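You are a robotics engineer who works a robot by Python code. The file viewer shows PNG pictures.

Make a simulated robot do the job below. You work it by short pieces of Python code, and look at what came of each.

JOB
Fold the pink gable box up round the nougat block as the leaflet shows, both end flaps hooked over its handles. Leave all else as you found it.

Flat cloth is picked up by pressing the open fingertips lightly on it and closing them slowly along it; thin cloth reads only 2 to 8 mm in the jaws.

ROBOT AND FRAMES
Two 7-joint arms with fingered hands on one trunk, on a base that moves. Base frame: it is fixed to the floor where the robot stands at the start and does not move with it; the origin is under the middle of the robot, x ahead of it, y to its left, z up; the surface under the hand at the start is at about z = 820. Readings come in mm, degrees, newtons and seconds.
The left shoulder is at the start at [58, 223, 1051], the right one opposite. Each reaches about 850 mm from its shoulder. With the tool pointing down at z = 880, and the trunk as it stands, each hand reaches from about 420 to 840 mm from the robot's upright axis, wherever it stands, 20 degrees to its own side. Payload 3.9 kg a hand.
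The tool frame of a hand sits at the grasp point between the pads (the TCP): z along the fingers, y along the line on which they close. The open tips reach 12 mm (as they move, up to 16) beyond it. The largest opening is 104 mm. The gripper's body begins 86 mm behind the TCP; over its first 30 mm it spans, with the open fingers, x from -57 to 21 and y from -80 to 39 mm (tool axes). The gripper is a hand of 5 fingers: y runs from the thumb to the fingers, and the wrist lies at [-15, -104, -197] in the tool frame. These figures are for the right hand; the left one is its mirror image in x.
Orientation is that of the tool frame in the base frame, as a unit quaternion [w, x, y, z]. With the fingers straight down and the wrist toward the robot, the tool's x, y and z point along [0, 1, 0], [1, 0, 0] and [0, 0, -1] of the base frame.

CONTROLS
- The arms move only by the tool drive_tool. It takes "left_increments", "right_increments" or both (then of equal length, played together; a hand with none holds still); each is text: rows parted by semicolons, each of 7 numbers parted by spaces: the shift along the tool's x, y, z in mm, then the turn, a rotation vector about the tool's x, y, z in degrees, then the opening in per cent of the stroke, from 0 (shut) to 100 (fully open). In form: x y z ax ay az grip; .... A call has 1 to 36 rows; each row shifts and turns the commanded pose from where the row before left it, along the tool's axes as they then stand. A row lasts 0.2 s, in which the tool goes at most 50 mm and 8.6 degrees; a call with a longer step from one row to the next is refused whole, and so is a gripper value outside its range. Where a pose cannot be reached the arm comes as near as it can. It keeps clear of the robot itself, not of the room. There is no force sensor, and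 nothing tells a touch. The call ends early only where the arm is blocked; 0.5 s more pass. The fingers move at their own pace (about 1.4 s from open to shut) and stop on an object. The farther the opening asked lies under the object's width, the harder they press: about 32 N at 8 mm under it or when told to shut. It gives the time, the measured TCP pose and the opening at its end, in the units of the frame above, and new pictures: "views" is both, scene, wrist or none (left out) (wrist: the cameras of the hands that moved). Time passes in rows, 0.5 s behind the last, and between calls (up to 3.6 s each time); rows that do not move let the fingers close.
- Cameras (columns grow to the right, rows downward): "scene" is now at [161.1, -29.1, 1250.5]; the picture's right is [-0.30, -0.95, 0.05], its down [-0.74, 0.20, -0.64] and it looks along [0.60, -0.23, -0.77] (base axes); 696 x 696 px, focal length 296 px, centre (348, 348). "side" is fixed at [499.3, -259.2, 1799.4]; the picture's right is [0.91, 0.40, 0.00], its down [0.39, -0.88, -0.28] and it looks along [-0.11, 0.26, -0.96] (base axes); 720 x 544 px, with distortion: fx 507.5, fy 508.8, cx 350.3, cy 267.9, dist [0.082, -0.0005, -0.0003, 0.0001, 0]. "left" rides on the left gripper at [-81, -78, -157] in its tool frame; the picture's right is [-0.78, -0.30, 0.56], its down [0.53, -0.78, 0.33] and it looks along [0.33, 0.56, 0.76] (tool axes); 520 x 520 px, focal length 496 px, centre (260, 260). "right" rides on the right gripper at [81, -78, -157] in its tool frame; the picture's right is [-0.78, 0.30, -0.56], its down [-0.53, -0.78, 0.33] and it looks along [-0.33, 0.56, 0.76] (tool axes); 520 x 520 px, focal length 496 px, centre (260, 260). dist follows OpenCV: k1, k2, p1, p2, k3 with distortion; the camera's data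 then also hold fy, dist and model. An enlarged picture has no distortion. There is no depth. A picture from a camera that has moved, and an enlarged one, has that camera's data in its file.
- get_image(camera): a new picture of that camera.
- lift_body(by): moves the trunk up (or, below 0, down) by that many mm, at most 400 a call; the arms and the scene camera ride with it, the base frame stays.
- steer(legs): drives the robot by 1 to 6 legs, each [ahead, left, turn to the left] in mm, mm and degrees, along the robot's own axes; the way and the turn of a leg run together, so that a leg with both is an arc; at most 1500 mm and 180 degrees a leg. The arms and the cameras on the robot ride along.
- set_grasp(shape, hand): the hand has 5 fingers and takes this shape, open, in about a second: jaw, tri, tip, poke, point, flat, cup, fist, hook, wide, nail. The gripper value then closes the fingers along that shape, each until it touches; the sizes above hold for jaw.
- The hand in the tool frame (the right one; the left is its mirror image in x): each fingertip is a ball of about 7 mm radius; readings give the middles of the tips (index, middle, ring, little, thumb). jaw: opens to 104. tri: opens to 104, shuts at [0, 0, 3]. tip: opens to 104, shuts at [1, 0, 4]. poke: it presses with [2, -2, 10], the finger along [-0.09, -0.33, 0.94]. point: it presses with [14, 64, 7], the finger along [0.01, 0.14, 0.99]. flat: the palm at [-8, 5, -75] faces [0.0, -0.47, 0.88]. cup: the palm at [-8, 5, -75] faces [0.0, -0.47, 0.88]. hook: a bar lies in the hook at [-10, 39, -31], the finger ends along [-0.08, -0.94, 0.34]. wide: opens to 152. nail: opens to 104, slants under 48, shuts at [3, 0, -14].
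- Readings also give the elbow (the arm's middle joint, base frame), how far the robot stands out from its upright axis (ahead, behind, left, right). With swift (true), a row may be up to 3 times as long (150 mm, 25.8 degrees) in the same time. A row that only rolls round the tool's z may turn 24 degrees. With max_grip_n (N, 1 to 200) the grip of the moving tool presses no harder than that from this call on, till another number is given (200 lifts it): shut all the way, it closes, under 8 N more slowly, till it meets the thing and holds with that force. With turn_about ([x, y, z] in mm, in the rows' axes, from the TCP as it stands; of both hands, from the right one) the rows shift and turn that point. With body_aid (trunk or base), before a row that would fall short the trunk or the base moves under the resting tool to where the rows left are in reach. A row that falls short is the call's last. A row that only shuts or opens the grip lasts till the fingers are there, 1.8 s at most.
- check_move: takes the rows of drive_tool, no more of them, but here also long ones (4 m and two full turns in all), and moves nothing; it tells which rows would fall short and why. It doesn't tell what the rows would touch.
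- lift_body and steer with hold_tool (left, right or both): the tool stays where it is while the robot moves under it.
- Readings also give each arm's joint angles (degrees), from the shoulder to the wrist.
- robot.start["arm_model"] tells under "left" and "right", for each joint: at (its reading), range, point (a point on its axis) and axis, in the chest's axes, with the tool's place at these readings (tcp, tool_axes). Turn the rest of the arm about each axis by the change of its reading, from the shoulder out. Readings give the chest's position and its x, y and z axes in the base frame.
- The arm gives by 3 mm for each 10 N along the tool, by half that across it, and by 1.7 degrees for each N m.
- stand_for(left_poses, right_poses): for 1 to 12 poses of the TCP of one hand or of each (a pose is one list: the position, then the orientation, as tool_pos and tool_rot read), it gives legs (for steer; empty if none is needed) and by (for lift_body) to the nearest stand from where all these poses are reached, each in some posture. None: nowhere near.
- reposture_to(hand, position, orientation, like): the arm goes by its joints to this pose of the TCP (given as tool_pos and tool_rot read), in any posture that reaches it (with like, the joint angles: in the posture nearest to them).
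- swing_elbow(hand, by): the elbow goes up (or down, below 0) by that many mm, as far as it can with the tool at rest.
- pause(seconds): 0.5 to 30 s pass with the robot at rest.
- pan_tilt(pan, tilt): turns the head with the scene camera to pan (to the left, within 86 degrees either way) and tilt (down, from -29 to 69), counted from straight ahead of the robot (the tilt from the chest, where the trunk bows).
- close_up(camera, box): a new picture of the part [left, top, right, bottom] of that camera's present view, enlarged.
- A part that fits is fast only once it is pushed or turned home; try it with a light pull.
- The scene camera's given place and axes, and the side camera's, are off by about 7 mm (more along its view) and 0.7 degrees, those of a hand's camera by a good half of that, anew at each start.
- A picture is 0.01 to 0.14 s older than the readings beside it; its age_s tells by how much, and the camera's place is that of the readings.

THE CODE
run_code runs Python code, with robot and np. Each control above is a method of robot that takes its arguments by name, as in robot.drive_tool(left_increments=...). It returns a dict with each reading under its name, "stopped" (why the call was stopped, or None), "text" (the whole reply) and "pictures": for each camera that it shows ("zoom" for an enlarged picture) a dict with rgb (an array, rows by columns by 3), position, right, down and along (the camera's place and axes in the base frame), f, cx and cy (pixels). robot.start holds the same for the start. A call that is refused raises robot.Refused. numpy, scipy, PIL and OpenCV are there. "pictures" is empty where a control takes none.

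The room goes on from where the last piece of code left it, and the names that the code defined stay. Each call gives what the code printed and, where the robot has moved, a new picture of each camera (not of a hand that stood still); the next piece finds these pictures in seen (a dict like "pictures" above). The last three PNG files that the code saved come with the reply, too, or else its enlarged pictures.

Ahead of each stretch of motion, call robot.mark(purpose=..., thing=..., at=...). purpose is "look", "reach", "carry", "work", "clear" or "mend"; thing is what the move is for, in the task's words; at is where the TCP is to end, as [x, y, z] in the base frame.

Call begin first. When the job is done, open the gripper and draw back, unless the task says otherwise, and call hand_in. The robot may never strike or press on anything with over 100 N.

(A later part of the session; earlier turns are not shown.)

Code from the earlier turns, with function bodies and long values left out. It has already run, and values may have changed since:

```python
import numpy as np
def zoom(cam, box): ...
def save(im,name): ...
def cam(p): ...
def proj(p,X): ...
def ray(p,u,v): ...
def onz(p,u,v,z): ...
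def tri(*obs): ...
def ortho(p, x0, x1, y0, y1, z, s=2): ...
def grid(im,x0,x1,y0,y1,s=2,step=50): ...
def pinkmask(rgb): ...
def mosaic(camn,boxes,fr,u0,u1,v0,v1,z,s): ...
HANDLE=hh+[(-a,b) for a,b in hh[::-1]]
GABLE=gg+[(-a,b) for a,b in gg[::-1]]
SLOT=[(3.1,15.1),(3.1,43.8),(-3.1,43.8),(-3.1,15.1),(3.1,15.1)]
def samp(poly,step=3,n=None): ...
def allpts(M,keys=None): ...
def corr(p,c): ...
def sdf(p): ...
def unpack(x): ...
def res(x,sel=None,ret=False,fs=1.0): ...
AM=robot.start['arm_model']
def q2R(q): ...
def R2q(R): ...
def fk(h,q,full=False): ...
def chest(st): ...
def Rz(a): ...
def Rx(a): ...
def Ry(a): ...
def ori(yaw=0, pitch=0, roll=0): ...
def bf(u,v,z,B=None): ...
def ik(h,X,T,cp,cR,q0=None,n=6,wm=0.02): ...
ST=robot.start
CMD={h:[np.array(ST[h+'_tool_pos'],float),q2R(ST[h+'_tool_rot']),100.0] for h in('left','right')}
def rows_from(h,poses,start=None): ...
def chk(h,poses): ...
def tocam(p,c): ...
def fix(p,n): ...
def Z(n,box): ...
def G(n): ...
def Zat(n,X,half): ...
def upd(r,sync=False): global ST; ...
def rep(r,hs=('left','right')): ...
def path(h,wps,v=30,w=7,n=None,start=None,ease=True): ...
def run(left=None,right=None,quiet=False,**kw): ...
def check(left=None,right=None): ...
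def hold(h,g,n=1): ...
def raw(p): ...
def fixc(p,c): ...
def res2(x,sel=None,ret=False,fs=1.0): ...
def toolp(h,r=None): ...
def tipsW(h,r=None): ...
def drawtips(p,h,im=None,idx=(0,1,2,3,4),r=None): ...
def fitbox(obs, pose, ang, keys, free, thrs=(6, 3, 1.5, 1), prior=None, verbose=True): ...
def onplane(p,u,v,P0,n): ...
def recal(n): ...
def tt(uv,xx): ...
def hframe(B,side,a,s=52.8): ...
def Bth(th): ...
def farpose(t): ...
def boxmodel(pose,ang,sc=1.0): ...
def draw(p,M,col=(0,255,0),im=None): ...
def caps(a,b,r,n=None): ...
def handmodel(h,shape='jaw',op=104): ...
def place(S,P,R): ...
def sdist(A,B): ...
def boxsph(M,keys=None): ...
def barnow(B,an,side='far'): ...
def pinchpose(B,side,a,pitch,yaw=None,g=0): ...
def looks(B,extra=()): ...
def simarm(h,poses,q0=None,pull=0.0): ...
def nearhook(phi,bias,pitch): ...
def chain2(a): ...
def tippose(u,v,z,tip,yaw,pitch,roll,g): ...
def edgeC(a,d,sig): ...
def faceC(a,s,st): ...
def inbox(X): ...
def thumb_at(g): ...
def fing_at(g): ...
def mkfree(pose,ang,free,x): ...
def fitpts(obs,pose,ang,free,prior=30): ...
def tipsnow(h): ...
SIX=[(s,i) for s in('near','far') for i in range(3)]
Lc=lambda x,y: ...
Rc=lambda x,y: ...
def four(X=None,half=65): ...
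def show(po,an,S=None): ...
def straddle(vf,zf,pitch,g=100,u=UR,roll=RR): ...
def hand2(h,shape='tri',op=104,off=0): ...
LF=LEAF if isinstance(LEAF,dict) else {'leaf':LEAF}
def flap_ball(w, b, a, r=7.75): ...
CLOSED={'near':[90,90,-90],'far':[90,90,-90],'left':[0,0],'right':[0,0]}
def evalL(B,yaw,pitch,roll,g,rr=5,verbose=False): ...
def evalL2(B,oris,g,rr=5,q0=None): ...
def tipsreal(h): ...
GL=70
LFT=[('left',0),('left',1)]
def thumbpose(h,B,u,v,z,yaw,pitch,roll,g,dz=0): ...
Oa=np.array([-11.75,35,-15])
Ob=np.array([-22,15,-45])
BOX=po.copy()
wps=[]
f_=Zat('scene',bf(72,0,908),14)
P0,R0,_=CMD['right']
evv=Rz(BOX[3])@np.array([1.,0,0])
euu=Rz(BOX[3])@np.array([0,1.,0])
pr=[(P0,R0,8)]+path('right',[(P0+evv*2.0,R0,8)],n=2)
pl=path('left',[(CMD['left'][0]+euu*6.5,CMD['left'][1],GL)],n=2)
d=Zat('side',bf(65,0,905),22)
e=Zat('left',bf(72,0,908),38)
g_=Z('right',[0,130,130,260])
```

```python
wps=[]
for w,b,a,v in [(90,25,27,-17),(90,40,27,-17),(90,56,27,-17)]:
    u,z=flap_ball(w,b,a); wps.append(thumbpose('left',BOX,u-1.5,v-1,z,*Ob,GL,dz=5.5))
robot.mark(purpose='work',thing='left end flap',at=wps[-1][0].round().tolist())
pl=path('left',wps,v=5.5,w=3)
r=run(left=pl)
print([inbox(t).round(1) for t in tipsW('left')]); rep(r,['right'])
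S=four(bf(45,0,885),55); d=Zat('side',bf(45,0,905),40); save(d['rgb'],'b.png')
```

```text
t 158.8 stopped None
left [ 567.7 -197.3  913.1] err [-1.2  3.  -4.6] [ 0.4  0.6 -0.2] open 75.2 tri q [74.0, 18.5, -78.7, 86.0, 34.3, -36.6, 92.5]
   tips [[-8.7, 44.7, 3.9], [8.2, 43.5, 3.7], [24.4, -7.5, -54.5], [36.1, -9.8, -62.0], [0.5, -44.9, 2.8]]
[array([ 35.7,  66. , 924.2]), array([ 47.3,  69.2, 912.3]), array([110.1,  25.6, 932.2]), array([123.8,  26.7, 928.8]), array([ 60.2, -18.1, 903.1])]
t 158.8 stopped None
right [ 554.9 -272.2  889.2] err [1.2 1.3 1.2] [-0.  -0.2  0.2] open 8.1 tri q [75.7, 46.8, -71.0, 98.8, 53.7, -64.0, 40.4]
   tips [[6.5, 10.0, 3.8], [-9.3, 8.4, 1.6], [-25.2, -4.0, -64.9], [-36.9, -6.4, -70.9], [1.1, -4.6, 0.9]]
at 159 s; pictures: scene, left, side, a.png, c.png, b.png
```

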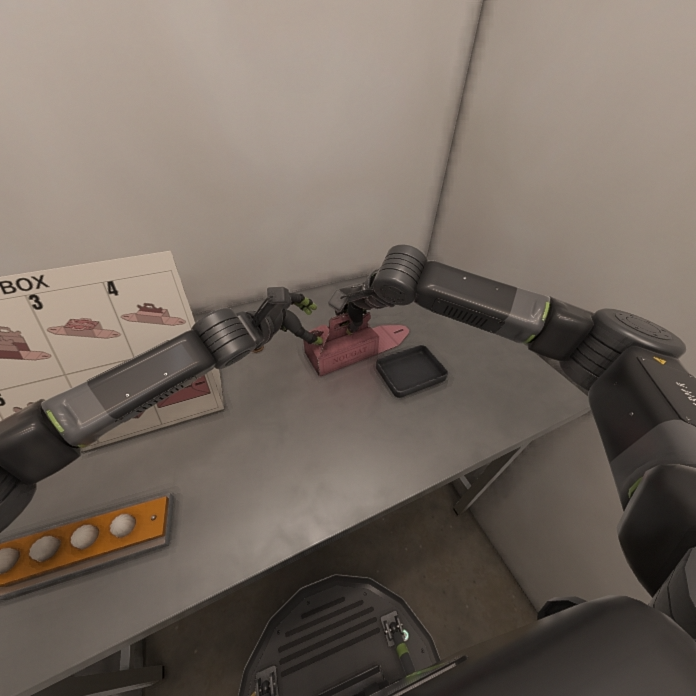

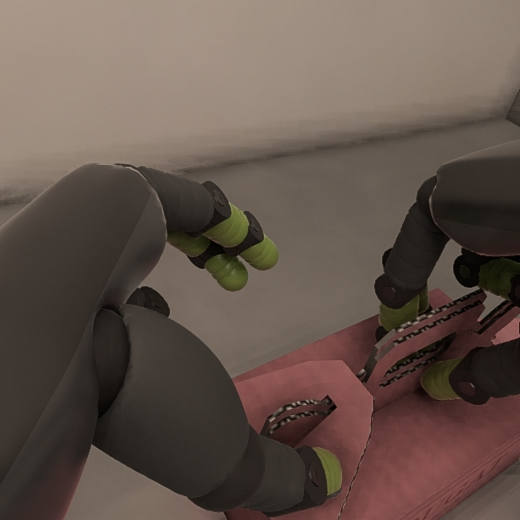

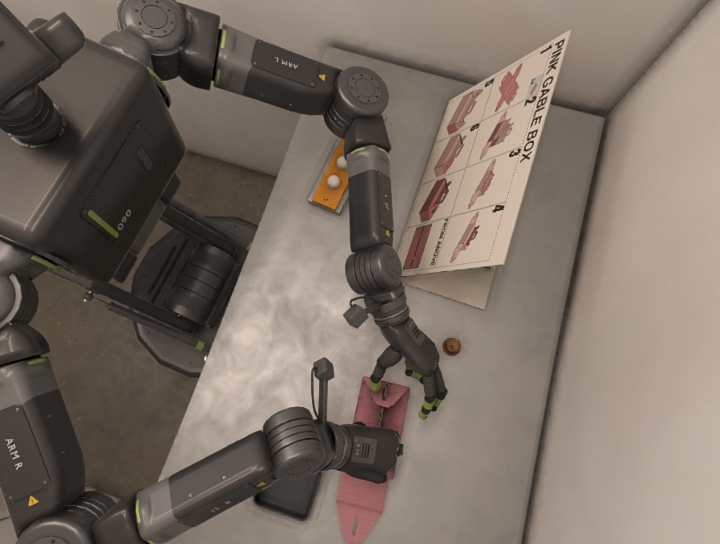

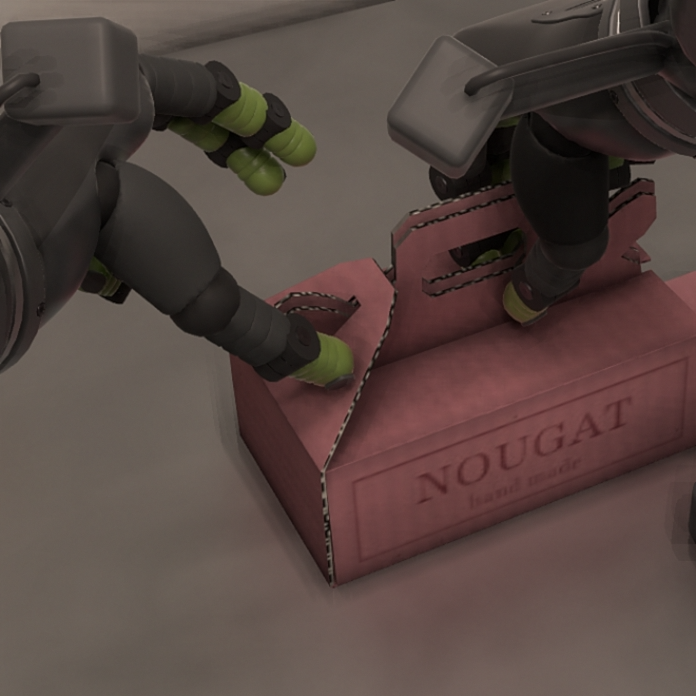

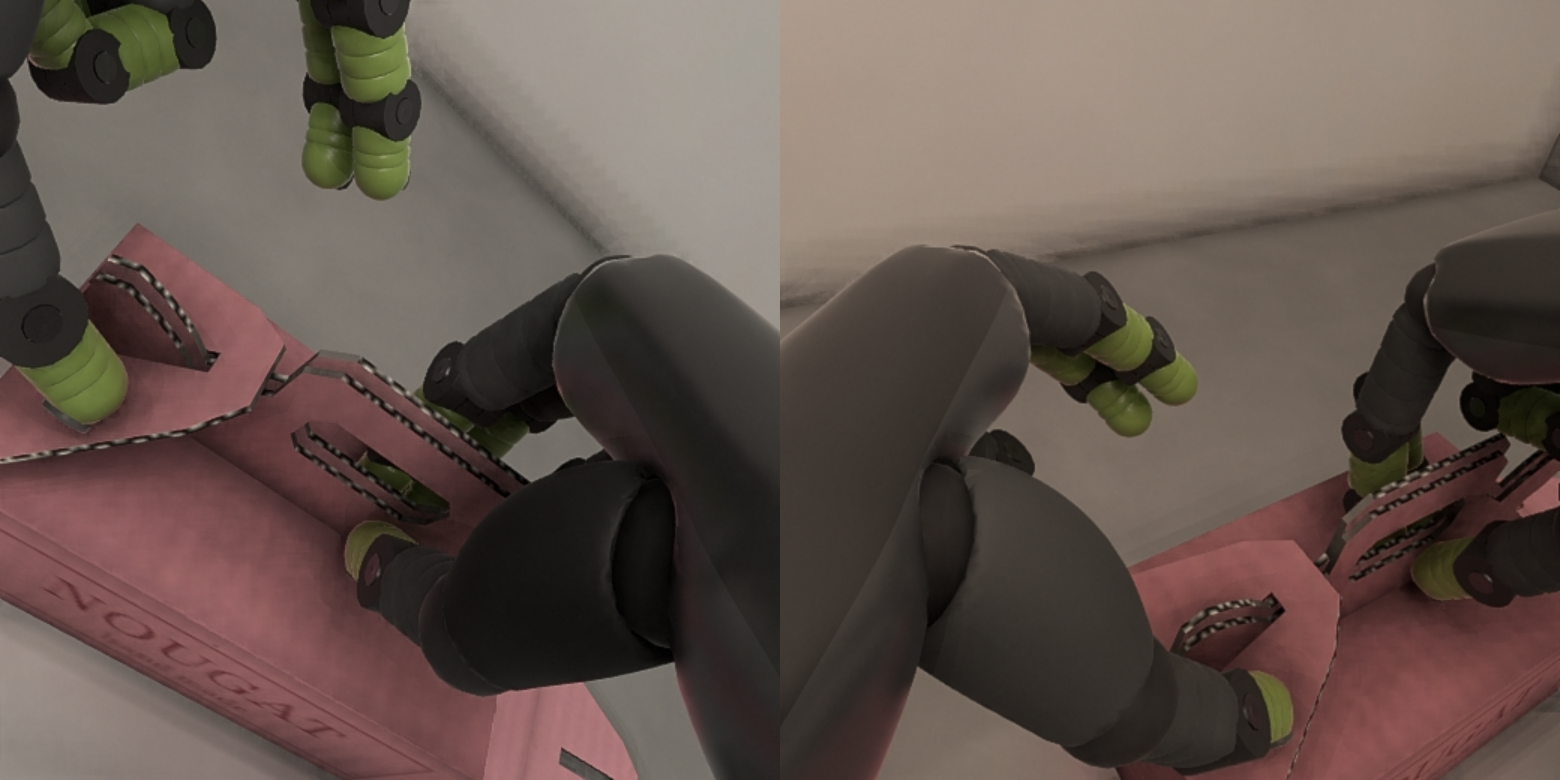

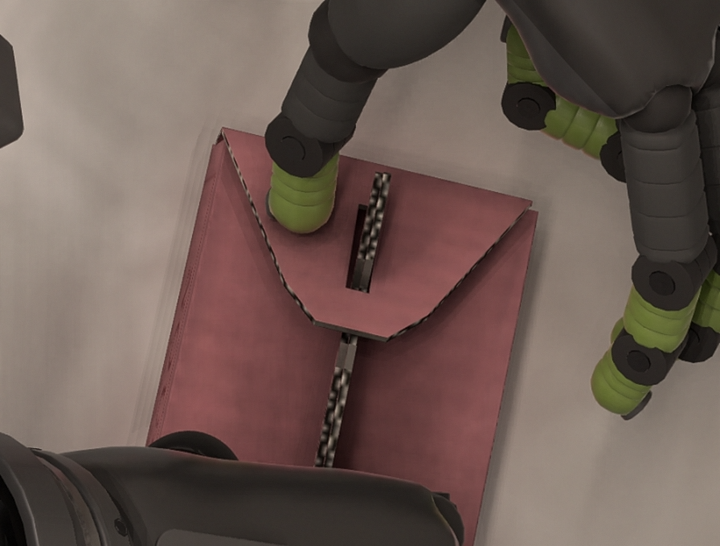

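```python
X,er=tri((d,313,321),(S[2],*Rc(252,405))); X2,er2=tri((d,392,338),(S[2],*Rc(283,347))); print('gable tip',inbox(X).round(1),inbox(X2).round(1),er,er2)
X=np.array([inbox(onz(d,*p,880)) for p in ((223,128),(532,202))]); print(X.round(1))
TRAY=np.array([onz(G('side'),u,v,842) for u,v in((254,505),(308,521),(329,441),(283,430))]); print('tray',TRAY.round())
TR={'tray':np.c_[samp(np.vstack([TRAY,TRAY[:1]]),6),np.full(len(samp(np.vstack([TRAY,TRAY[:1]]),6)),3.)]}
def sweepR(B,Oa,Ob,SWP,dz=0):
    out=[]
    for w,b,a,v,t in SWP:
        u,z=flap_ball(w,b,a); out.append(thumbpose('right',B,-u,v,max(z,829),*(Oa+(Ob-Oa)*t),GL,dz=dz))
    return out
SWR=[(3,2,38,-47,0),(3,2,25,-16,0),(20,8,24,-17,0.1),(35,9,23,-17,0.27),(55,10,23,-17,0.55),(68,10,23,-17,0.73),(78,10,23,-17,0.87),(90,10,24,-17,1),(90,30,26,-17,1),(90,53,27,-17,1)]
OaR=np.array([12,35,15.]); ObR=np.array([22,15,45.])
for B3 in (np.array([565,-205,821.3,8]),np.array([570,-190,821.3,3])):
    Lh_=(bf(18,0,890,B3),ori(B3[3],4,-1)); PL=place(hand2('left','tri',3),*Lh_)
    ps=sweepR(B3,OaR,ObR,SWR)
    print(B3,min(sdist(PL,place(hand2('right','tri',73),*p[:2])) for p in ps),min(sdist(TR,place(hand2('right','tri',73),*p[:2])) for p in ps),sdist(PL,LF))
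    sa=simarm('right',path('right',[(CMD['right'][0]+[0,-40,70],CMD['right'][1])]+ps)); print('  R elbow zmin',min(x[1][2] for x in sa),[ (x[1],x[2]) for x in sa[8::5]],sa[-1][0])
    sa=simarm('left',path('left',[(bf(18,0,960),ori(BOX[3],4,-1)),Lh_])); print('  L',sa[len(sa)-5],sa[-1])
```

```text
gable tip [ 31.4  -9.7 913.8] [ 31.9  10.2 910.1] [0.3, 0.3] [0.3, 0.3]
[[ 73.7 -42.2 880. ]
 [ 75.2  39.8 880. ]]
tray [[ 410. -454.  842.]
 [ 504. -440.  842.]
 [ 485. -312.  842.]
 [ 402. -328.  842.]]
[ 565.  -205.   821.3    8. ] (24.0, 'cam', 'cam') (19.2, 'tray', 'thumb') (108.6, 'fing', 'capsule')
  R elbow zmin 1029.0 [(array([ 145., -588., 1029.]), array([ 417., -480.,  951.])), (array([ 252., -513., 1187.]), array([ 503., -472., 1024.]))] [ 110.   35. -146.   66.   36.   40.  118.]
  L (array([ 95., -11., -86.,  63.,  49., -84.,  84.]), array([ 322.,   61., 1127.]), array([ 427., -223., 1147.])) (array([ 90.,  -5., -91.,  67.,  45., -80.,  84.]), array([ 328.,   94., 1094.]), array([ 443., -185., 1079.]))
[ 570.  -190.   821.3    3. ] (24.0, 'cam', 'cam') (11.4, 'tray', 'thumb') (97.2, 'fing', 'capsule')
  R elbow zmin 995.0 [(array([ 128., -582.,  995.]), array([ 398., -451.,  951.])), (array([ 204., -561., 1062.]), array([ 484., -453., 1021.]))] [ 76.  47. -78.  72. 129. -34.  -7.]
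  L (array([ 96., -14., -87.,  59.,  49., -86.,  82.]), array([ 318.,   44., 1132.]), array([ 429., -237., 1149.])) (array([ 90.,  -1., -91.,  70.,  46., -77.,  79.]), array([ 330.,  118., 1093.]), array([ 450., -160., 1079.]))
at 159 s; pictures: none, as the robot has not moved
```

```python
import inspect
S=four(bf(0,0,880),75)
rep(ST)
print(ST['text'][:2500])
```

```text
t 158.8 stopped None
left [ 567.7 -197.3  913.1] err [-1.2  3.  -4.6] [ 0.4  0.6 -0.2] open 75.2 tri q [74.0, 18.5, -78.7, 86.0, 34.3, -36.6, 92.5]
   tips [[-8.7, 44.7, 3.9], [8.2, 43.5, 3.7], [24.4, -7.5, -54.5], [36.1, -9.8, -62.0], [0.5, -44.9, 2.8]]
right [ 554.9 -272.2  889.2] err [1.2 1.3 1.2] [-0.  -0.2  0.2] open 8.1 tri q [75.7, 46.8, -71.0, 98.8, 53.7, -64.0, 40.4]
   tips [[6.5, 10.0, 3.8], [-9.3, 8.4, 1.6], [-25.2, -4.0, -64.9], [-36.9, -6.4, -70.9], [1.1, -4.6, 0.9]]
t: 158.8
left_tool_pos: [567.7, -197.3, 913.1]
left_tool_rot: [0.325, 0.685, 0.613, -0.223]
left_opening: 75.2
left_shape: tri
left_fingertips: [[-8.7, 44.7, 3.9], [8.2, 43.5, 3.7], [24.4, -7.5, -54.5], [36.1, -9.8, -62.0], [0.5, -44.9, 2.8]]
left_joint angles: [74.0, 18.5, -78.7, 86.0, 34.3, -36.6, 92.5]
left_elbow: [302.4, 224.6, 1012.6]
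right_tool_pos: [554.9, -272.2, 889.2]
right_tool_rot: [0.011, 0.618, 0.786, 0.027]
right_opening: 8.1
right_shape: tri
right_fingertips: [[6.5, 10.0, 3.8], [-9.3, 8.4, 1.6], [-25.2, -4.0, -64.9], [-36.9, -6.4, -70.9], [1.1, -4.6, 0.9]]
right_joint angles: [75.7, 46.8, -71.0, 98.8, 53.7, -64.0, 40.4]
right_elbow: [233.0, -532.2, 1049.7]
left joints allow a turn about the tool's z of: [100.0, -120.0]
trunk travel left (down, up): [-241.0, 151.0]
robot x, y, heading: [-28.4, -85.6, 0.3]
stands out: [666.0, 398.0, 378.0, 525.0]
chest position: [-32.9, -83.7, 1124.9]
chest axes: [[0.9964, 0.0042, -0.0847], [-0.0041, 1.0, 0.0005], [0.0847, -0.0001, 0.9964]]
head pan, tilt: [-18.0, 40.8]
at 159 s; pictures: a.png, b.png, c.png
```

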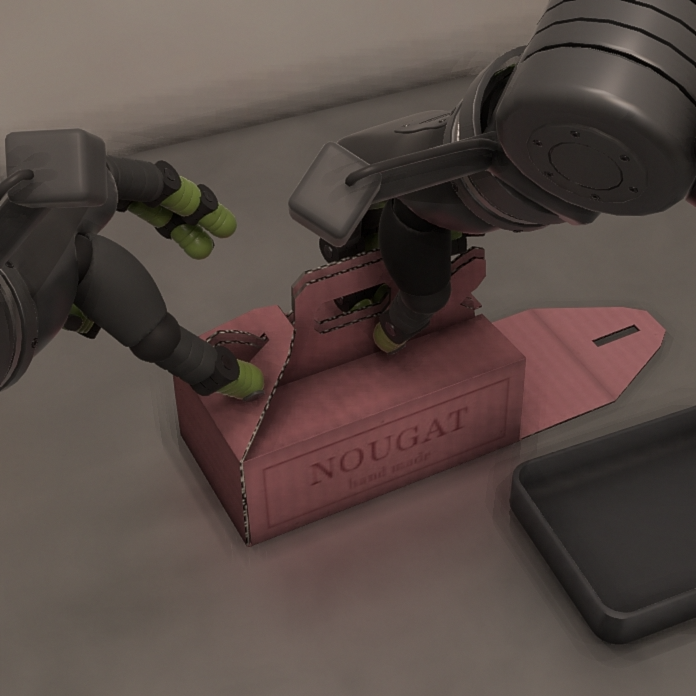

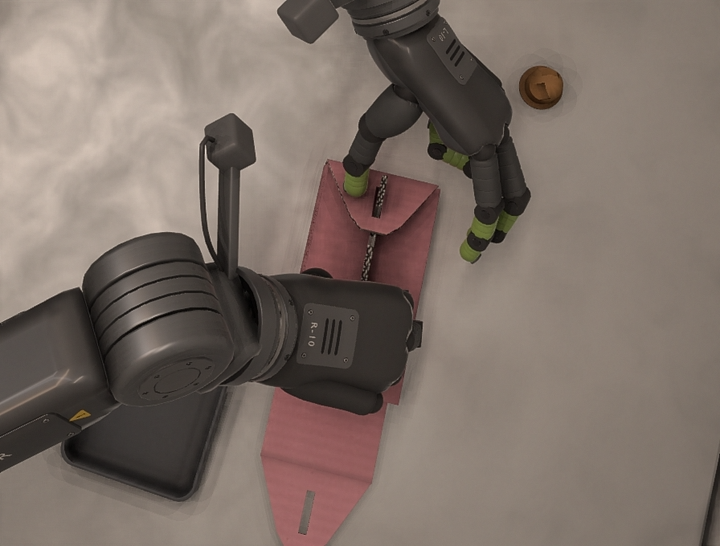

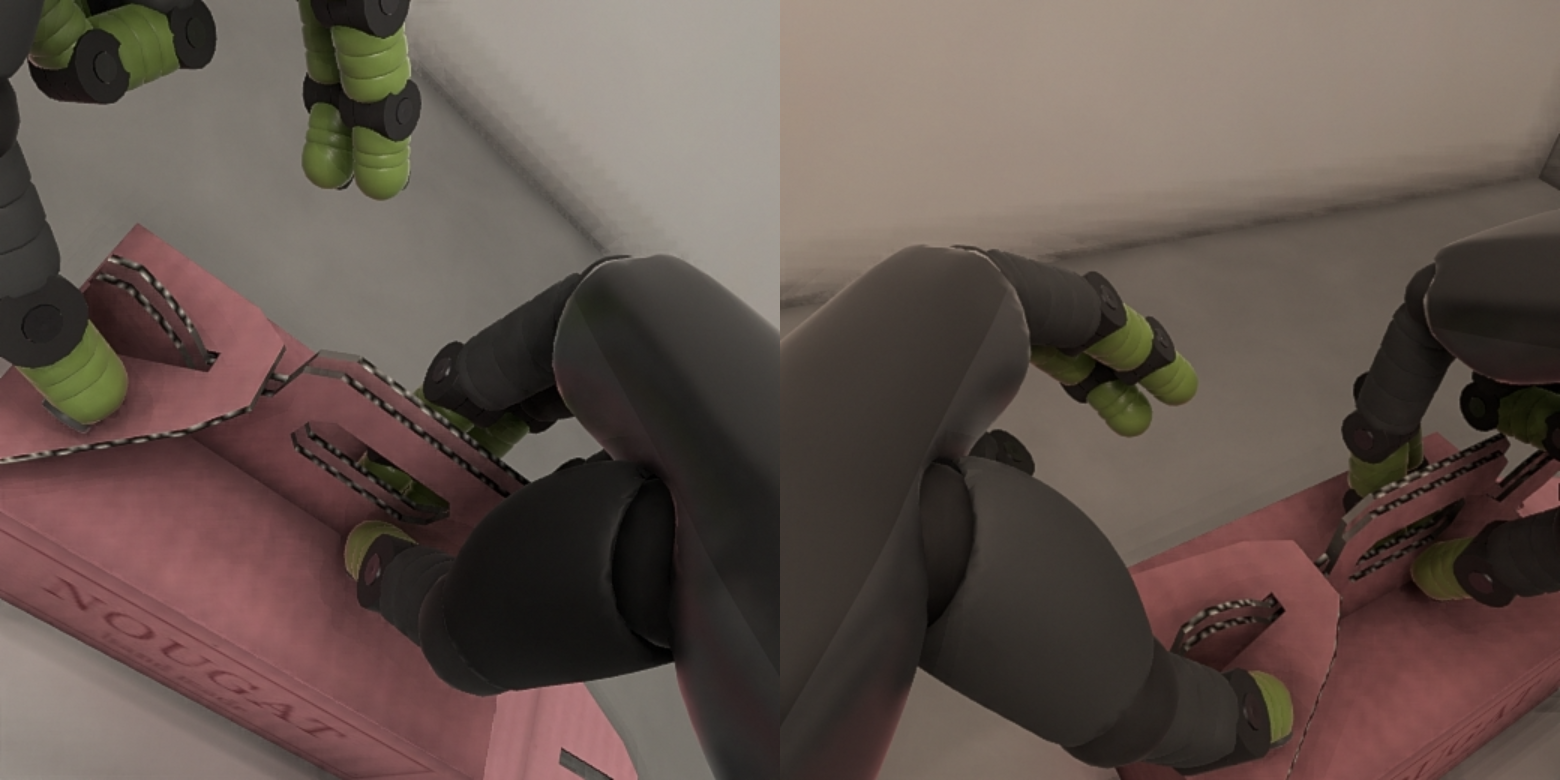

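```python
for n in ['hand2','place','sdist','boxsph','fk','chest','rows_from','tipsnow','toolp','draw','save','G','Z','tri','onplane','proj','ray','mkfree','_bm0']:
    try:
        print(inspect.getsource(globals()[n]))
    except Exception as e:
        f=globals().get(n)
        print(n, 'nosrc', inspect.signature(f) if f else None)
print(CLOSED, SIX, LFT)
print(type(LF),np.shape(LF),type(TR),np.shape(TR))
a=Zat('left',bf(60,0,905),70); b=Zat('right',bf(60,0,905),70); c=Zat('scene',bf(60,0,905),30)
save(a['rgb'],'a.png');save(b['rgb'],'b.png');save(c['rgb'],'c.png')
```

```text
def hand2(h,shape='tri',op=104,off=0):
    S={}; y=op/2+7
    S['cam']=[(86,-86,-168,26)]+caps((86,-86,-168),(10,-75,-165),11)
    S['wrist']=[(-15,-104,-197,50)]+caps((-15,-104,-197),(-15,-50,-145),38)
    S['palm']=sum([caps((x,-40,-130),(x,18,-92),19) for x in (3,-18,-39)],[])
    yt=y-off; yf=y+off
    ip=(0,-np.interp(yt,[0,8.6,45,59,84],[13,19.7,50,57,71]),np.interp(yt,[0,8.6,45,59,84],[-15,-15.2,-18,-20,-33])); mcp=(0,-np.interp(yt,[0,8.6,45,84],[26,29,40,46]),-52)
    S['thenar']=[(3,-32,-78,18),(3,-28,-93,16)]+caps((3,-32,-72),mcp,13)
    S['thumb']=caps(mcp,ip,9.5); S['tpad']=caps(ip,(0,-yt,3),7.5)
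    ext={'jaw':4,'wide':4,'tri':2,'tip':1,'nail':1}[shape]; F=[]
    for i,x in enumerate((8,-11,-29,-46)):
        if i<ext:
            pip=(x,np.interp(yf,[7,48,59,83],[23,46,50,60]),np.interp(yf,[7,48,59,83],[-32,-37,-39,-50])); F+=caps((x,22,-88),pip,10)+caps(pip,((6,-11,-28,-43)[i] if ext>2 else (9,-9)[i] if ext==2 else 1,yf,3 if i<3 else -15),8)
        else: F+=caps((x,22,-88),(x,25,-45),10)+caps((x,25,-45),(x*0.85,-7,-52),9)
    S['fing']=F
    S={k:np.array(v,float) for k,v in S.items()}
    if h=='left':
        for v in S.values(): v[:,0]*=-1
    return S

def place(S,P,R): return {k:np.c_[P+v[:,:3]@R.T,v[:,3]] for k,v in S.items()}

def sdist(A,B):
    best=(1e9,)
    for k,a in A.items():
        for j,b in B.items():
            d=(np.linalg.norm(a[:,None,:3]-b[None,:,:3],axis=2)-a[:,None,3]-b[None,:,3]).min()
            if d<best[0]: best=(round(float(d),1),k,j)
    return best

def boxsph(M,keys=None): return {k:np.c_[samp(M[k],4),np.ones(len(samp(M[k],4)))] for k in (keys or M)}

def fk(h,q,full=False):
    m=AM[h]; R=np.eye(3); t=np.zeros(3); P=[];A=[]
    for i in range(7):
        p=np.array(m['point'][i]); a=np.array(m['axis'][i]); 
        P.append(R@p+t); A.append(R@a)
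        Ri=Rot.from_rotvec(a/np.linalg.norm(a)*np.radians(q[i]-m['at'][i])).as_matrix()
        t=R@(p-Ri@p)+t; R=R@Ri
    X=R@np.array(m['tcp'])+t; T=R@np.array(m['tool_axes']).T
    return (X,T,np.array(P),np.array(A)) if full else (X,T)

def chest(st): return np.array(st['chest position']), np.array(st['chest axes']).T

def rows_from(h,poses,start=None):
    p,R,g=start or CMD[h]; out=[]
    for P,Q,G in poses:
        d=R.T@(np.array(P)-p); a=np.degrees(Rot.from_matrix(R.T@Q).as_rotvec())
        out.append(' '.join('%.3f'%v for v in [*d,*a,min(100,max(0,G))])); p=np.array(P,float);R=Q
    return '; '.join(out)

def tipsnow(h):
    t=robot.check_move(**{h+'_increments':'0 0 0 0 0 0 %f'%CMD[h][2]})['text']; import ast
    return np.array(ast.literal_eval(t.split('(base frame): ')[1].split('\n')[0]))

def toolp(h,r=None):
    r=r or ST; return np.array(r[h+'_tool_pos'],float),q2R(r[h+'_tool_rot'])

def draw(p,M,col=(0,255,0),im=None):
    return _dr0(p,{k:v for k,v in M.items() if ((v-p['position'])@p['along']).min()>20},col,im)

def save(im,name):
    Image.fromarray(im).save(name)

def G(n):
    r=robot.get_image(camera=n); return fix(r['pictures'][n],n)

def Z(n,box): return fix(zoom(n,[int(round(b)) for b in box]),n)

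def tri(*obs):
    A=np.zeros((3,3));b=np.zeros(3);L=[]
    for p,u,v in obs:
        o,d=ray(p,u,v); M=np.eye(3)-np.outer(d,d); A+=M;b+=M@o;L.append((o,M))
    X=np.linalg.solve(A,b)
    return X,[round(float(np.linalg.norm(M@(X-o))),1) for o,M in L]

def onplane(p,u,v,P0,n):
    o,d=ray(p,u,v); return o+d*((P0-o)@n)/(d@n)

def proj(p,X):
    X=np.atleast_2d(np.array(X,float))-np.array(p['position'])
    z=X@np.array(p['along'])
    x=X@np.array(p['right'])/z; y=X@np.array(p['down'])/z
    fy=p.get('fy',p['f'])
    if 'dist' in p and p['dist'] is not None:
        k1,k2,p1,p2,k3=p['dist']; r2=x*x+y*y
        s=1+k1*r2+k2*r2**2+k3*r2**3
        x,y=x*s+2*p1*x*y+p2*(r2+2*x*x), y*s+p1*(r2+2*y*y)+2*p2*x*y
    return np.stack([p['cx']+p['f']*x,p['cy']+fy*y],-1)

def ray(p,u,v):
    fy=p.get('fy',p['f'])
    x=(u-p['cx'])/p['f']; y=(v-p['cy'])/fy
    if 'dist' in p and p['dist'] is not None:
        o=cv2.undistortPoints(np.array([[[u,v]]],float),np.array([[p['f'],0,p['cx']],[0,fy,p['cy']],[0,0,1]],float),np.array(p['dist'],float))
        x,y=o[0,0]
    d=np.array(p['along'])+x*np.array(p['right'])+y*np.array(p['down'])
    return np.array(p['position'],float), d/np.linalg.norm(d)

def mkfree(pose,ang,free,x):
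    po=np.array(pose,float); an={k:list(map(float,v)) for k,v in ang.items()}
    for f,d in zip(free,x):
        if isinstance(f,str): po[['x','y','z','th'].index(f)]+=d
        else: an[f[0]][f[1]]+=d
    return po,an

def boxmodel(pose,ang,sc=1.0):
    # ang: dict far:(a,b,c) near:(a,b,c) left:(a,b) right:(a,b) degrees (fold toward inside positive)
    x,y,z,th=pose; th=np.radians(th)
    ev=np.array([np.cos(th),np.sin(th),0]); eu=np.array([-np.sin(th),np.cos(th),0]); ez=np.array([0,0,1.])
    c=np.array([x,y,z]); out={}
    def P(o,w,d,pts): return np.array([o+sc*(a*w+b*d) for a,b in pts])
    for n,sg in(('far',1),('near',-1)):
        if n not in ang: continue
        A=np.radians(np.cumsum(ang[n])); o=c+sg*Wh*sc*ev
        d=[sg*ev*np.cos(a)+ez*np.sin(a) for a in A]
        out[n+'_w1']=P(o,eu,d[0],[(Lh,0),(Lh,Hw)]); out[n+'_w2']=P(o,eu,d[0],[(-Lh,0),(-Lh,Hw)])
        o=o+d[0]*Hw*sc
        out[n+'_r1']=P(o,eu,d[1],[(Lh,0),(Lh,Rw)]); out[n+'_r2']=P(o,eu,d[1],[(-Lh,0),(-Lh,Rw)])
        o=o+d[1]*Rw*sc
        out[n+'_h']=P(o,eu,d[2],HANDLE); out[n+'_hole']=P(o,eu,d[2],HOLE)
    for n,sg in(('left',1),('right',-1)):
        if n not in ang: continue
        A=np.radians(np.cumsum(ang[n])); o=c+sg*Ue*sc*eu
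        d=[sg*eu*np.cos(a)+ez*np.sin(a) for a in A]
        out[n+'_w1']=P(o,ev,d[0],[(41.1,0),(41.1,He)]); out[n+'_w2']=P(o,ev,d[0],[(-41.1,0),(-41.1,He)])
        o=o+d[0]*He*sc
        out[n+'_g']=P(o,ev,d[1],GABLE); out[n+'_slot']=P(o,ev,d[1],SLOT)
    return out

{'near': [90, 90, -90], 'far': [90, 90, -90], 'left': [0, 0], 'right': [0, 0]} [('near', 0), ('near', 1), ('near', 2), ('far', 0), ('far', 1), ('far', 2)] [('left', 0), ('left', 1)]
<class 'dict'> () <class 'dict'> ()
at 159 s; pictures: a.png, b.png, c.png
```

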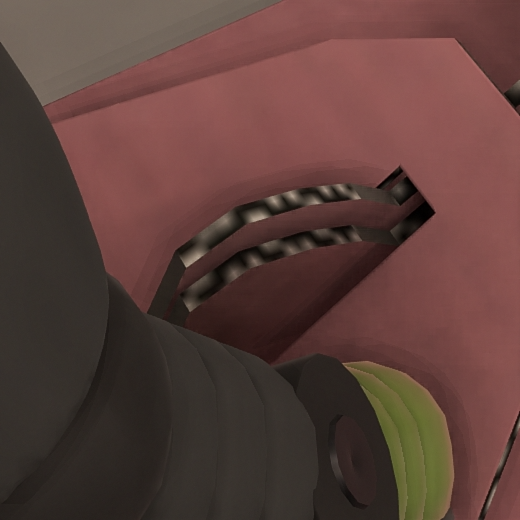

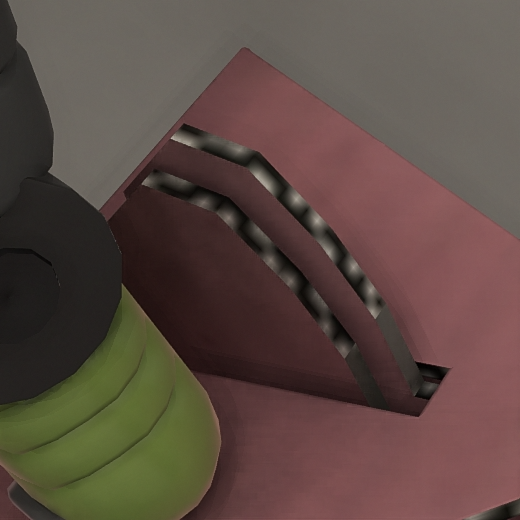

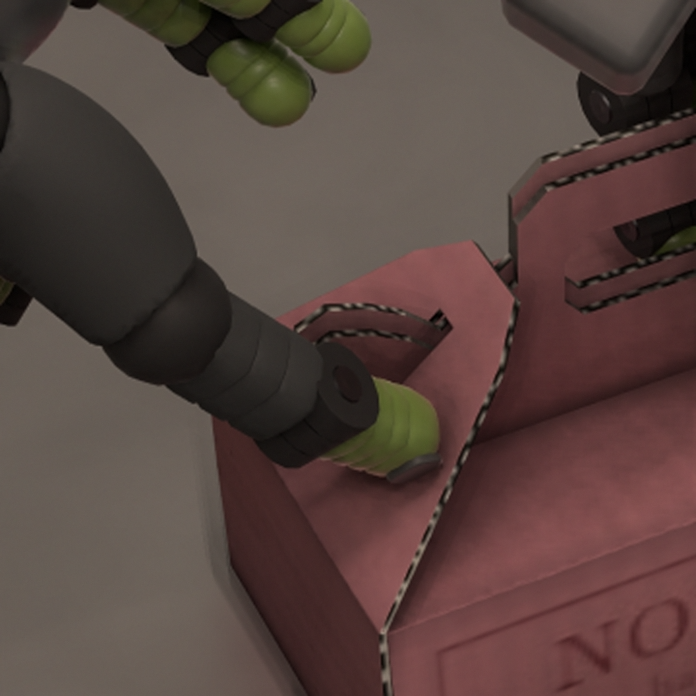

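```python
print(HANDLE,GABLE,SLOT)
B3=np.array([565,-205,821.3,8.])
def holder(B,z=889,u=18,yaw=-4,pitch=3,roll=0): return (bf(u,0,z,B),ori(B[3]+yaw,pitch,roll))
def evalR(B,Oa_,Ob_,SW=None,verbose=True):
    SW=SW or SWR
    ps=sweepR(B,np.array(Oa_,float),np.array(Ob_,float),SW)
    HL=place(hand2('left','tri',8),*holder(B))
    res=[]
    for (w,b,a,v,t),(P,R,g) in zip(SW,ps):
        H=place(hand2('right','tri',74),P,R)
        an={'near':[90,90,-90],'far':[90,90,-90],'left':[90,52],'right':[w,b]}
        M=boxmodel(B,an); Bs=boxsph(M)
        H2={k:v for k,v in H.items() if k!='tpad'}
        ipj={'ip':H['tpad'][:1]}
        res.append((w,b,sdist(H2,Bs),sdist(ipj,Bs)[0],sdist(H,HL),sdist(H,TR)[0],round(min((x[:,2]-x[:,3]).min() for x in H2.values())-820)))
    pre=thumbpose('right',B,-175,-47,900,*Oa_,GL)
    dense=path('right',[pre]+ps,v=15,w=4)
    qs=np.array([o[0] for o in simarm('right',dense)]); el=np.array([o[1] for o in simarm('right',dense)])
    if verbose:
        for r in res: print(r)
    print(Oa_,Ob_,'q6 max',qs[:,5].max(),'q7',qs[:,6].min(),qs[:,6].max(),'qend',qs[-1],'elbow',el[-1],'max dq',np.abs(np.diff(qs,axis=0)).max())
    return ps
print(AM['right']['range'])
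_=evalR(B3,(12,35,15),(22,15,45))
_=evalR(B3,(0,35,15),(5,15,45))
_=evalR(B3,(0,35,15),(5,10,38))
```

```text
[(70.3, 0), (68.6, 6.1), (60, 13.8), (64.3, 18.8), (69.3, 21.6), (73, 27.1), (71.8, 38.3), (66.3, 41.2), (58.6, 38.4), (51.5, 33.8), (44, 27), (29.7, 39.1), (29.7, 53.4), (23.6, 59.8), (-23.6, 59.8), (-29.7, 53.4), (-29.7, 39.1), (-44, 27), (-51.5, 33.8), (-58.6, 38.4), (-66.3, 41.2), (-71.8, 38.3), (-73, 27.1), (-69.3, 21.6), (-64.3, 18.8), (-60, 13.8), (-68.6, 6.1), (-70.3, 0)] [(41.1, 0), (18.5, 45.6), (8.8, 56.3), (-8.8, 56.3), (-18.5, 45.6), (-41.1, 0)] [(3.1, 15.1), (3.1, 43.8), (-3.1, 43.8), (-3.1, 15.1), (3.1, 15.1)]
[[-66.0, 170.0], [-23.0, 147.0], [-147.0, 147.0], [2.0, 144.0], [-164.0, 164.0], [-115.0, 115.0], [-172.0, 172.0]]
(3, 2, (30.9, 'thumb', 'right_g'), 32.9, (99.3, 'cam', 'cam'), 18.9, 14)
(3, 2, (6.5, 'thumb', 'right_g'), 8.5, (76.1, 'cam', 'cam'), 47.3, 14)
(20, 8, (-3.3, 'thumb', 'right_g'), -1.3, (62.7, 'cam', 'cam'), 53.5, 31)
(35, 9, (-2.8, 'thumb', 'right_g'), -0.8, (50.3, 'cam', 'cam'), 63.1, 51)
(55, 10, (2.9, 'thumb', 'right_g'), 4.9, (46.9, 'cam', 'cam'), 78.4, 73)
(68, 10, (8.0, 'thumb', 'right_g'), 10.0, (48.3, 'cam', 'cam'), 85.4, 82)
(78, 10, (11.9, 'thumb', 'right_g'), 13.9, (50.1, 'cam', 'cam'), 88.3, 86)
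(90, 10, (15.6, 'thumb', 'right_g'), 17.6, (48.3, 'cam', 'cam'), 92.2, 87)
(90, 30, (14.5, 'thumb', 'near_h'), 16.5, (39.6, 'cam', 'cam'), 95.2, 89)
(90, 53, (9.6, 'thumb', 'near_h'), 11.6, (28.8, 'cam', 'cam'), 94.7, 85)
(12, 35, 15) (22, 15, 45) q6 max -4.0 q7 -12.0 39.0 qend [ 67.  42. -57.  66. 118. -49.  -9.] elbow [ 236. -511. 1011.] max dq 18.0
(3, 2, (30.7, 'thumb', 'right_g'), 32.7, (79.7, 'cam', 'cam'), 17.4, 14)
(3, 2, (6.7, 'thumb', 'right_g'), 8.7, (58.1, 'cam', 'cam'), 44.7, 14)
(20, 8, (-2.9, 'thumb', 'right_g'), -0.9, (41.7, 'cam', 'cam'), 52.2, 31)
(35, 9, (-2.8, 'thumb', 'right_g'), -0.8, (25.9, 'cam', 'cam'), 61.5, 51)
(55, 10, (1.9, 'thumb', 'right_g'), 3.9, (21.9, 'cam', 'cam'), 76.3, 73)
(68, 10, (6.5, 'thumb', 'right_g'), 8.5, (24.6, 'cam', 'cam'), 83.9, 82)
(78, 10, (10.1, 'thumb', 'right_g'), 12.1, (27.2, 'cam', 'cam'), 87.9, 86)
(90, 10, (13.8, 'thumb', 'right_g'), 15.8, (25.6, 'cam', 'cam'), 91.1, 87)
(90, 30, (16.5, 'thumb', 'right_g'), 18.5, (16.9, 'cam', 'cam'), 92.9, 89)
(90, 53, (13.8, 'thumb', 'near_h'), 15.8, (5.6, 'cam', 'cam'), 92.0, 85)
(0, 35, 15) (5, 15, 45) q6 max -14.0 q7 11.0 72.0 qend [ 78.  53. -83.  82. 112. -22.  17.] elbow [ 211. -554. 1062.] max dq 16.0
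(3, 2, (30.7, 'thumb', 'right_g'), 32.7, (79.7, 'cam', 'cam'), 17.4, 14)
(3, 2, (6.7, 'thumb', 'right_g'), 8.7, (58.1, 'cam', 'cam'), 44.7, 14)
(20, 8, (-2.9, 'thumb', 'right_g'), -0.9, (40.1, 'cam', 'cam'), 52.4, 31)
(35, 9, (-3.3, 'thumb', 'right_g'), -1.3, (20.7, 'cam', 'cam'), 62.0, 52)
(55, 10, (0.6, 'thumb', 'right_g'), 2.6, (11.4, 'cam', 'cam'), 77.6, 74)
(68, 10, (5.0, 'thumb', 'right_g'), 7.0, (12.9, 'cam', 'cam'), 85.3, 84)
(78, 10, (8.8, 'thumb', 'right_g'), 10.8, (15.5, 'cam', 'cam'), 88.3, 85)
(90, 10, (12.7, 'thumb', 'right_g'), 14.7, (15.1, 'cam', 'cam'), 92.1, 84)
(90, 30, (16.2, 'thumb', 'near_h'), 18.2, (8.0, 'cam', 'cam'), 95.1, 85)
(90, 53, (12.1, 'thumb', 'near_h'), 14.1, (-2.2, 'cam', 'cam'), 94.9, 81)
(0, 35, 15) (5, 10, 38) q6 max -19.0 q7 16.0 72.0 qend [ 81.  50. -83.  81. 103. -30.  21.] elbow [ 224. -545. 1070.] max dq 13.0
at 159 s; pictures: none, as the robot has not moved
```

```python
for B,oa,ob in [([575,-195,821.3,0],(8,35,15),(14,12,42)),([575,-195,821.3,0],(12,35,15),(22,15,45)),([578,-195,821.3,-4],(10,35,15),(16,12,42)),([570,-200,821.3,3],(10,35,15),(16,5,40)),([570,-200,821.3,3],(10,35,15),(20,0,35))]:
    print(B); _=evalR(np.array(B,float),oa,ob)
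```

```text
[575, -195, 821.3, 0]
(3, 2, (30.9, 'thumb', 'right_g'), 32.9, (92.7, 'cam', 'cam'), 6.2, 14)
(3, 2, (6.6, 'thumb', 'right_g'), 8.6, (69.8, 'cam', 'cam'), 36.1, 14)
(20, 8, (-3.0, 'thumb', 'right_g'), -1.0, (54.2, 'cam', 'cam'), 42.7, 31)
(35, 9, (-3.2, 'thumb', 'right_g'), -1.2, (38.5, 'cam', 'cam'), 54.5, 51)
(55, 10, (1.9, 'thumb', 'right_g'), 3.9, (31.9, 'cam', 'cam'), 72.8, 73)
(68, 10, (6.7, 'thumb', 'right_g'), 8.7, (33.0, 'cam', 'cam'), 82.3, 83)
(78, 10, (10.5, 'thumb', 'right_g'), 12.5, (34.8, 'cam', 'cam'), 87.5, 86)
(90, 10, (14.3, 'thumb', 'right_g'), 16.3, (33.3, 'cam', 'cam'), 94.1, 85)
(90, 30, (15.3, 'thumb', 'near_h'), 17.3, (25.0, 'cam', 'cam'), 97.8, 86)
(90, 53, (10.8, 'thumb', 'near_h'), 12.8, (14.2, 'cam', 'cam'), 99.0, 83)
(8, 35, 15) (14, 12, 42) q6 max -17.0 q7 13.0 78.0 qend [ 80.  50. -84.  80. 110. -26.  18.] elbow [ 225. -543. 1067.] max dq 15.0
[575, -195, 821.3, 0]
(3, 2, (30.9, 'thumb', 'right_g'), 32.9, (99.3, 'cam', 'cam'), 6.4, 14)
(3, 2, (6.5, 'thumb', 'right_g'), 8.5, (76.1, 'cam', 'cam'), 36.9, 14)
(20, 8, (-3.3, 'thumb', 'right_g'), -1.3, (62.7, 'cam', 'cam'), 43.0, 31)
(35, 9, (-2.8, 'thumb', 'right_g'), -0.8, (50.3, 'cam', 'cam'), 54.7, 51)
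(55, 10, (2.9, 'thumb', 'right_g'), 4.9, (46.9, 'cam', 'cam'), 72.8, 73)
(68, 10, (8.0, 'thumb', 'right_g'), 10.0, (48.3, 'cam', 'cam'), 82.3, 82)
(78, 10, (11.9, 'thumb', 'right_g'), 13.9, (50.1, 'cam', 'cam'), 87.6, 86)
(90, 10, (15.6, 'thumb', 'right_g'), 17.6, (48.3, 'cam', 'cam'), 93.9, 87)
(90, 30, (14.5, 'thumb', 'near_h'), 16.5, (39.6, 'cam', 'cam'), 97.5, 89)
(90, 53, (9.6, 'thumb', 'near_h'), 11.6, (28.8, 'cam', 'cam'), 98.6, 85)
(12, 35, 15) (22, 15, 45) q6 max -7.0 q7 -7.0 69.0 qend [ 79.  48. -83.  74. 130. -30.  -5.] elbow [ 231. -536. 1060.] max dq 32.0
[578, -195, 821.3, -4]
(3, 2, (30.9, 'thumb', 'right_g'), 32.9, (95.9, 'cam', 'cam'), -1.7, 14)
(3, 2, (6.6, 'thumb', 'right_g'), 8.6, (72.9, 'cam', 'cam'), 28.8, 14)
(20, 8, (-3.0, 'thumb', 'right_g'), -1.0, (57.6, 'cam', 'cam'), 35.5, 31)
(35, 9, (-3.1, 'thumb', 'right_g'), -1.1, (42.1, 'cam', 'cam'), 48.9, 51)
(55, 10, (2.0, 'thumb', 'right_g'), 4.0, (35.2, 'cam', 'cam'), 68.8, 73)
(68, 10, (6.8, 'thumb', 'right_g'), 8.8, (35.9, 'cam', 'cam'), 78.8, 83)
(78, 10, (10.7, 'thumb', 'right_g'), 12.7, (37.4, 'cam', 'cam'), 85.1, 86)
(90, 10, (14.5, 'thumb', 'right_g'), 16.5, (35.7, 'cam', 'cam'), 92.6, 85)
(90, 30, (14.9, 'thumb', 'near_h'), 16.9, (27.5, 'cam', 'cam'), 96.9, 86)
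(90, 53, (10.3, 'thumb', 'near_h'), 12.3, (16.7, 'cam', 'cam'), 98.7, 83)
(10, 35, 15) (16, 12, 42) q6 max -19.0 q7 20.0 85.0 qend [ 80.  51. -84.  82. 104. -25.  25.] elbow [ 222. -546. 1067.] max dq 13.0
[570, -200, 821.3, 3]
(3, 2, (30.9, 'thumb', 'right_g'), 32.9, (95.9, 'cam', 'cam'), 9.2, 14)
(3, 2, (6.6, 'thumb', 'right_g'), 8.6, (72.9, 'cam', 'cam'), 39.0, 14)
(20, 8, (-3.2, 'thumb', 'right_g'), -1.2, (56.0, 'cam', 'cam'), 45.6, 31)
(35, 9, (-3.6, 'thumb', 'right_g'), -1.6, (38.6, 'cam', 'cam'), 57.2, 52)
(55, 10, (1.2, 'thumb', 'right_g'), 3.2, (31.9, 'cam', 'cam'), 75.4, 74)
(68, 10, (6.1, 'thumb', 'right_g'), 8.1, (34.6, 'cam', 'cam'), 82.2, 81)
(78, 10, (10.1, 'thumb', 'right_g'), 12.1, (38.4, 'cam', 'cam'), 86.3, 79)
(90, 10, (14.3, 'thumb', 'right_g'), 16.3, (39.7, 'cam', 'cam'), 92.4, 77)
(90, 30, (13.2, 'thumb', 'near_h'), 15.2, (32.7, 'cam', 'cam'), 96.6, 79)
(90, 53, (7.9, 'thumb', 'near_h'), 9.9, (23.3, 'cam', 'cam'), 98.7, 75)
(10, 35, 15) (16, 5, 40) q6 max -13.0 q7 -2.0 63.0 qend [ 84.  45. -86.  70. 124. -39.   1.] elbow [ 248. -523. 1076.] max dq 20.0
[570, -200, 821.3, 3]
(3, 2, (30.9, 'thumb', 'right_g'), 32.9, (95.9, 'cam', 'cam'), 9.2, 14)
(3, 2, (6.6, 'thumb', 'right_g'), 8.6, (72.9, 'cam', 'cam'), 39.0, 14)
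(20, 8, (-3.3, 'thumb', 'right_g'), -1.3, (55.2, 'cam', 'cam'), 45.8, 32)
(35, 9, (-3.9, 'thumb', 'right_g'), -1.9, (36.1, 'cam', 'cam'), 57.9, 52)
(55, 10, (0.3, 'thumb', 'right_g'), 2.3, (27.3, 'cam', 'cam'), 75.5, 75)
(68, 10, (5.0, 'thumb', 'right_g'), 7.0, (30.1, 'cam', 'cam'), 82.1, 77)
(78, 10, (9.0, 'thumb', 'right_g'), 11.0, (34.9, 'cam', 'cam'), 86.3, 75)
(90, 10, (13.1, 'thumb', 'right_g'), 15.1, (38.5, 'cam', 'cam'), 92.4, 72)
(90, 30, (11.2, 'thumb', 'near_h'), 13.2, (33.2, 'cam', 'cam'), 96.6, 74)
(90, 53, (5.6, 'thumb', 'near_h'), 7.6, (25.6, 'cam', 'cam'), 98.9, 70)
(10, 35, 15) (20, 0, 35) q6 max -13.0 q7 -6.0 63.0 qend [ 87.  40. -89.  63. 124. -48.  -4.] elbow [ 267. -501. 1089.] max dq 19.0
at 159 s; pictures: none, as the robot has not moved
```

```python
B3=np.array([570,-200,821.3,5.]); OaR=np.array([8,33,15.]); ObR=np.array([14,10,42.])
P0,R0,_=CMD['right']
wait=thumbpose('right',B3,-182,-50,900,*OaR,GL)
print(wait[0])
ps=[(P0+[0,0,1.5],R0,30),(P0+[0,0,5],R0,55),(P0+[0,0,11],R0,70)]
ps+=path('right',[(P0+[0,-2,32],R0,70,14),(bf(-70,5,950),ori(13.5,12,5),70,26),wait+(26,)],v=26,w=5,start=ps[-1])
an={'near':[90,90,-90],'far':[90,90,-90],'left':[90,52],'right':[0,0]}
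Bs=boxsph(boxmodel(BOX,an)); HL=place(hand2('left','tri',74),*toolp('left'))
for P,R,g in ps:
    H=place(hand2('right','tri',g*1.04),P,R); print(P.round(),sdist(H,Bs),sdist(H,HL),sdist(H,TR)[0])
PL,RL,_=CMD['left']
n_=np.array(bf(0.79,0,0.62)-bf(0,0,0))
lp=[(PL,RL,70)]*(len(ps)-5)+[(PL+n_*d,RL,70) for d in (2,5,10,17,22)]
check(left=lp,right=ps)
```

```text
[ 573.231336   -384.33268192  926.36696209]
[ 554. -273.  890.] (9.9, 'fing', 'near_h') (33.0, 'cam', 'cam') 62.6
[ 554. -273.  893.] (11.5, 'fing', 'far_h') (32.3, 'cam', 'cam') 55.7
[ 554. -273.  899.] (14.9, 'fing', 'far_h') (31.3, 'cam', 'cam') 55.5
[ 554. -274.  906.] (19.5, 'fing', 'far_h') (30.9, 'cam', 'cam') 60.6
[ 554. -275.  918.] (30.2, 'fing', 'far_h') (32.7, 'cam', 'cam') 71.0
[ 558. -288.  934.] (33.3, 'fing', 'far_h') (47.6, 'fing', 'fing') 80.7
[ 566. -312.  948.] (33.5, 'tpad', 'near_h') (75.1, 'fing', 'fing') 91.8
[ 569. -330.  950.] (33.9, 'tpad', 'near_h') (94.2, 'fing', 'fing') 91.7
[ 570. -345.  949.] (37.6, 'tpad', 'near_h') (110.1, 'fing', 'fing') 88.6
[ 572. -358.  947.] (42.6, 'tpad', 'near_h') (124.6, 'fing', 'fing') 84.2
[ 573. -370.  942.] (48.2, 'tpad', 'near_h') (137.1, 'fing', 'fing') 77.5
[ 573. -380.  933.] (50.5, 'tpad', 'near_r2') (147.0, 'fing', 'fing') 67.7
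[ 573. -384.  926.] (49.7, 'tpad', 'near_r2') (151.0, 'fing', 'fing') 61.6
13 rows: ['every row is in reach']
at 159 s; pictures: scene, side
```

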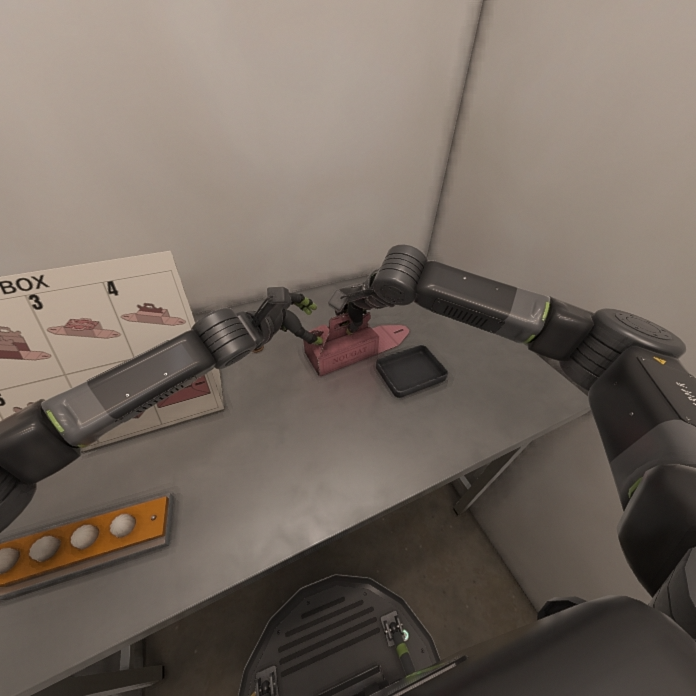

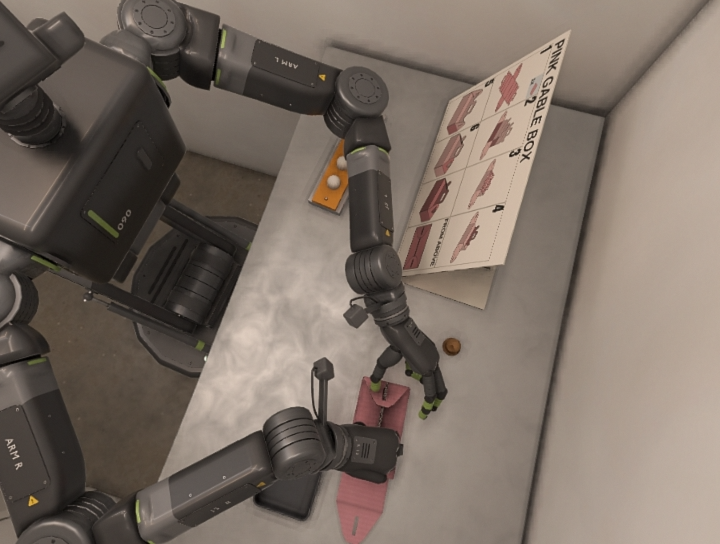

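```python
ps=[(P0+[0,0,1.5],R0,30),(P0+[0,0,5],R0,55),(P0+[0,0,11],R0,70)]
ps+=path('right',[(P0+[0,-3,28],R0,70,14),(bf(-70,5,932),ori(13.5,14,6),70,26),wait+(26,)],v=26,w=5,start=ps[-1])
print(min(sdist(place(hand2('right','tri',g*1.04),P,R),Bs)[0] for P,R,g in ps))
lp=[(PL,RL,70)]*(len(ps)-5)+[(PL+n_*d,RL,70) for d in (2,5,10,17,22)]
robot.mark(purpose='clear',thing='box handles and hooked left end flap',at=wait[0].round().tolist())
r=run(left=lp,right=ps)
S=four(bf(0,0,880),75)
```

```text
9.9
t 162.5 stopped None
left [ 564.4 -182.9  924.5] err [-1.7  0.3 -6.8] [0.3 0.4 0.2] open 74.5 tri q [74.2, 21.4, -77.8, 89.3, 35.0, -37.7, 92.3]
   tips [[-8.7, 44.7, 3.9], [8.2, 43.5, 3.7], [24.4, -7.5, -54.5], [36.1, -9.8, -62.0], [0.4, -43.6, 2.2]]
right [ 573.2 -380.9  927.4] err [-0.   3.4  1. ] [-0.1 -0.1 -0.1] open 73.1 tri q [55.3, 67.8, -57.4, 102.5, 41.0, -21.8, 52.4]
   tips [[9.5, 43.4, 4.7], [-8.3, 43.2, 2.4], [-25.0, -8.1, -56.2], [-37.3, -8.3, -62.4], [0.1, -44.2, 2.5]]
at 163 s; pictures: scene, right, left, side, a.png, b.png, c.png
```

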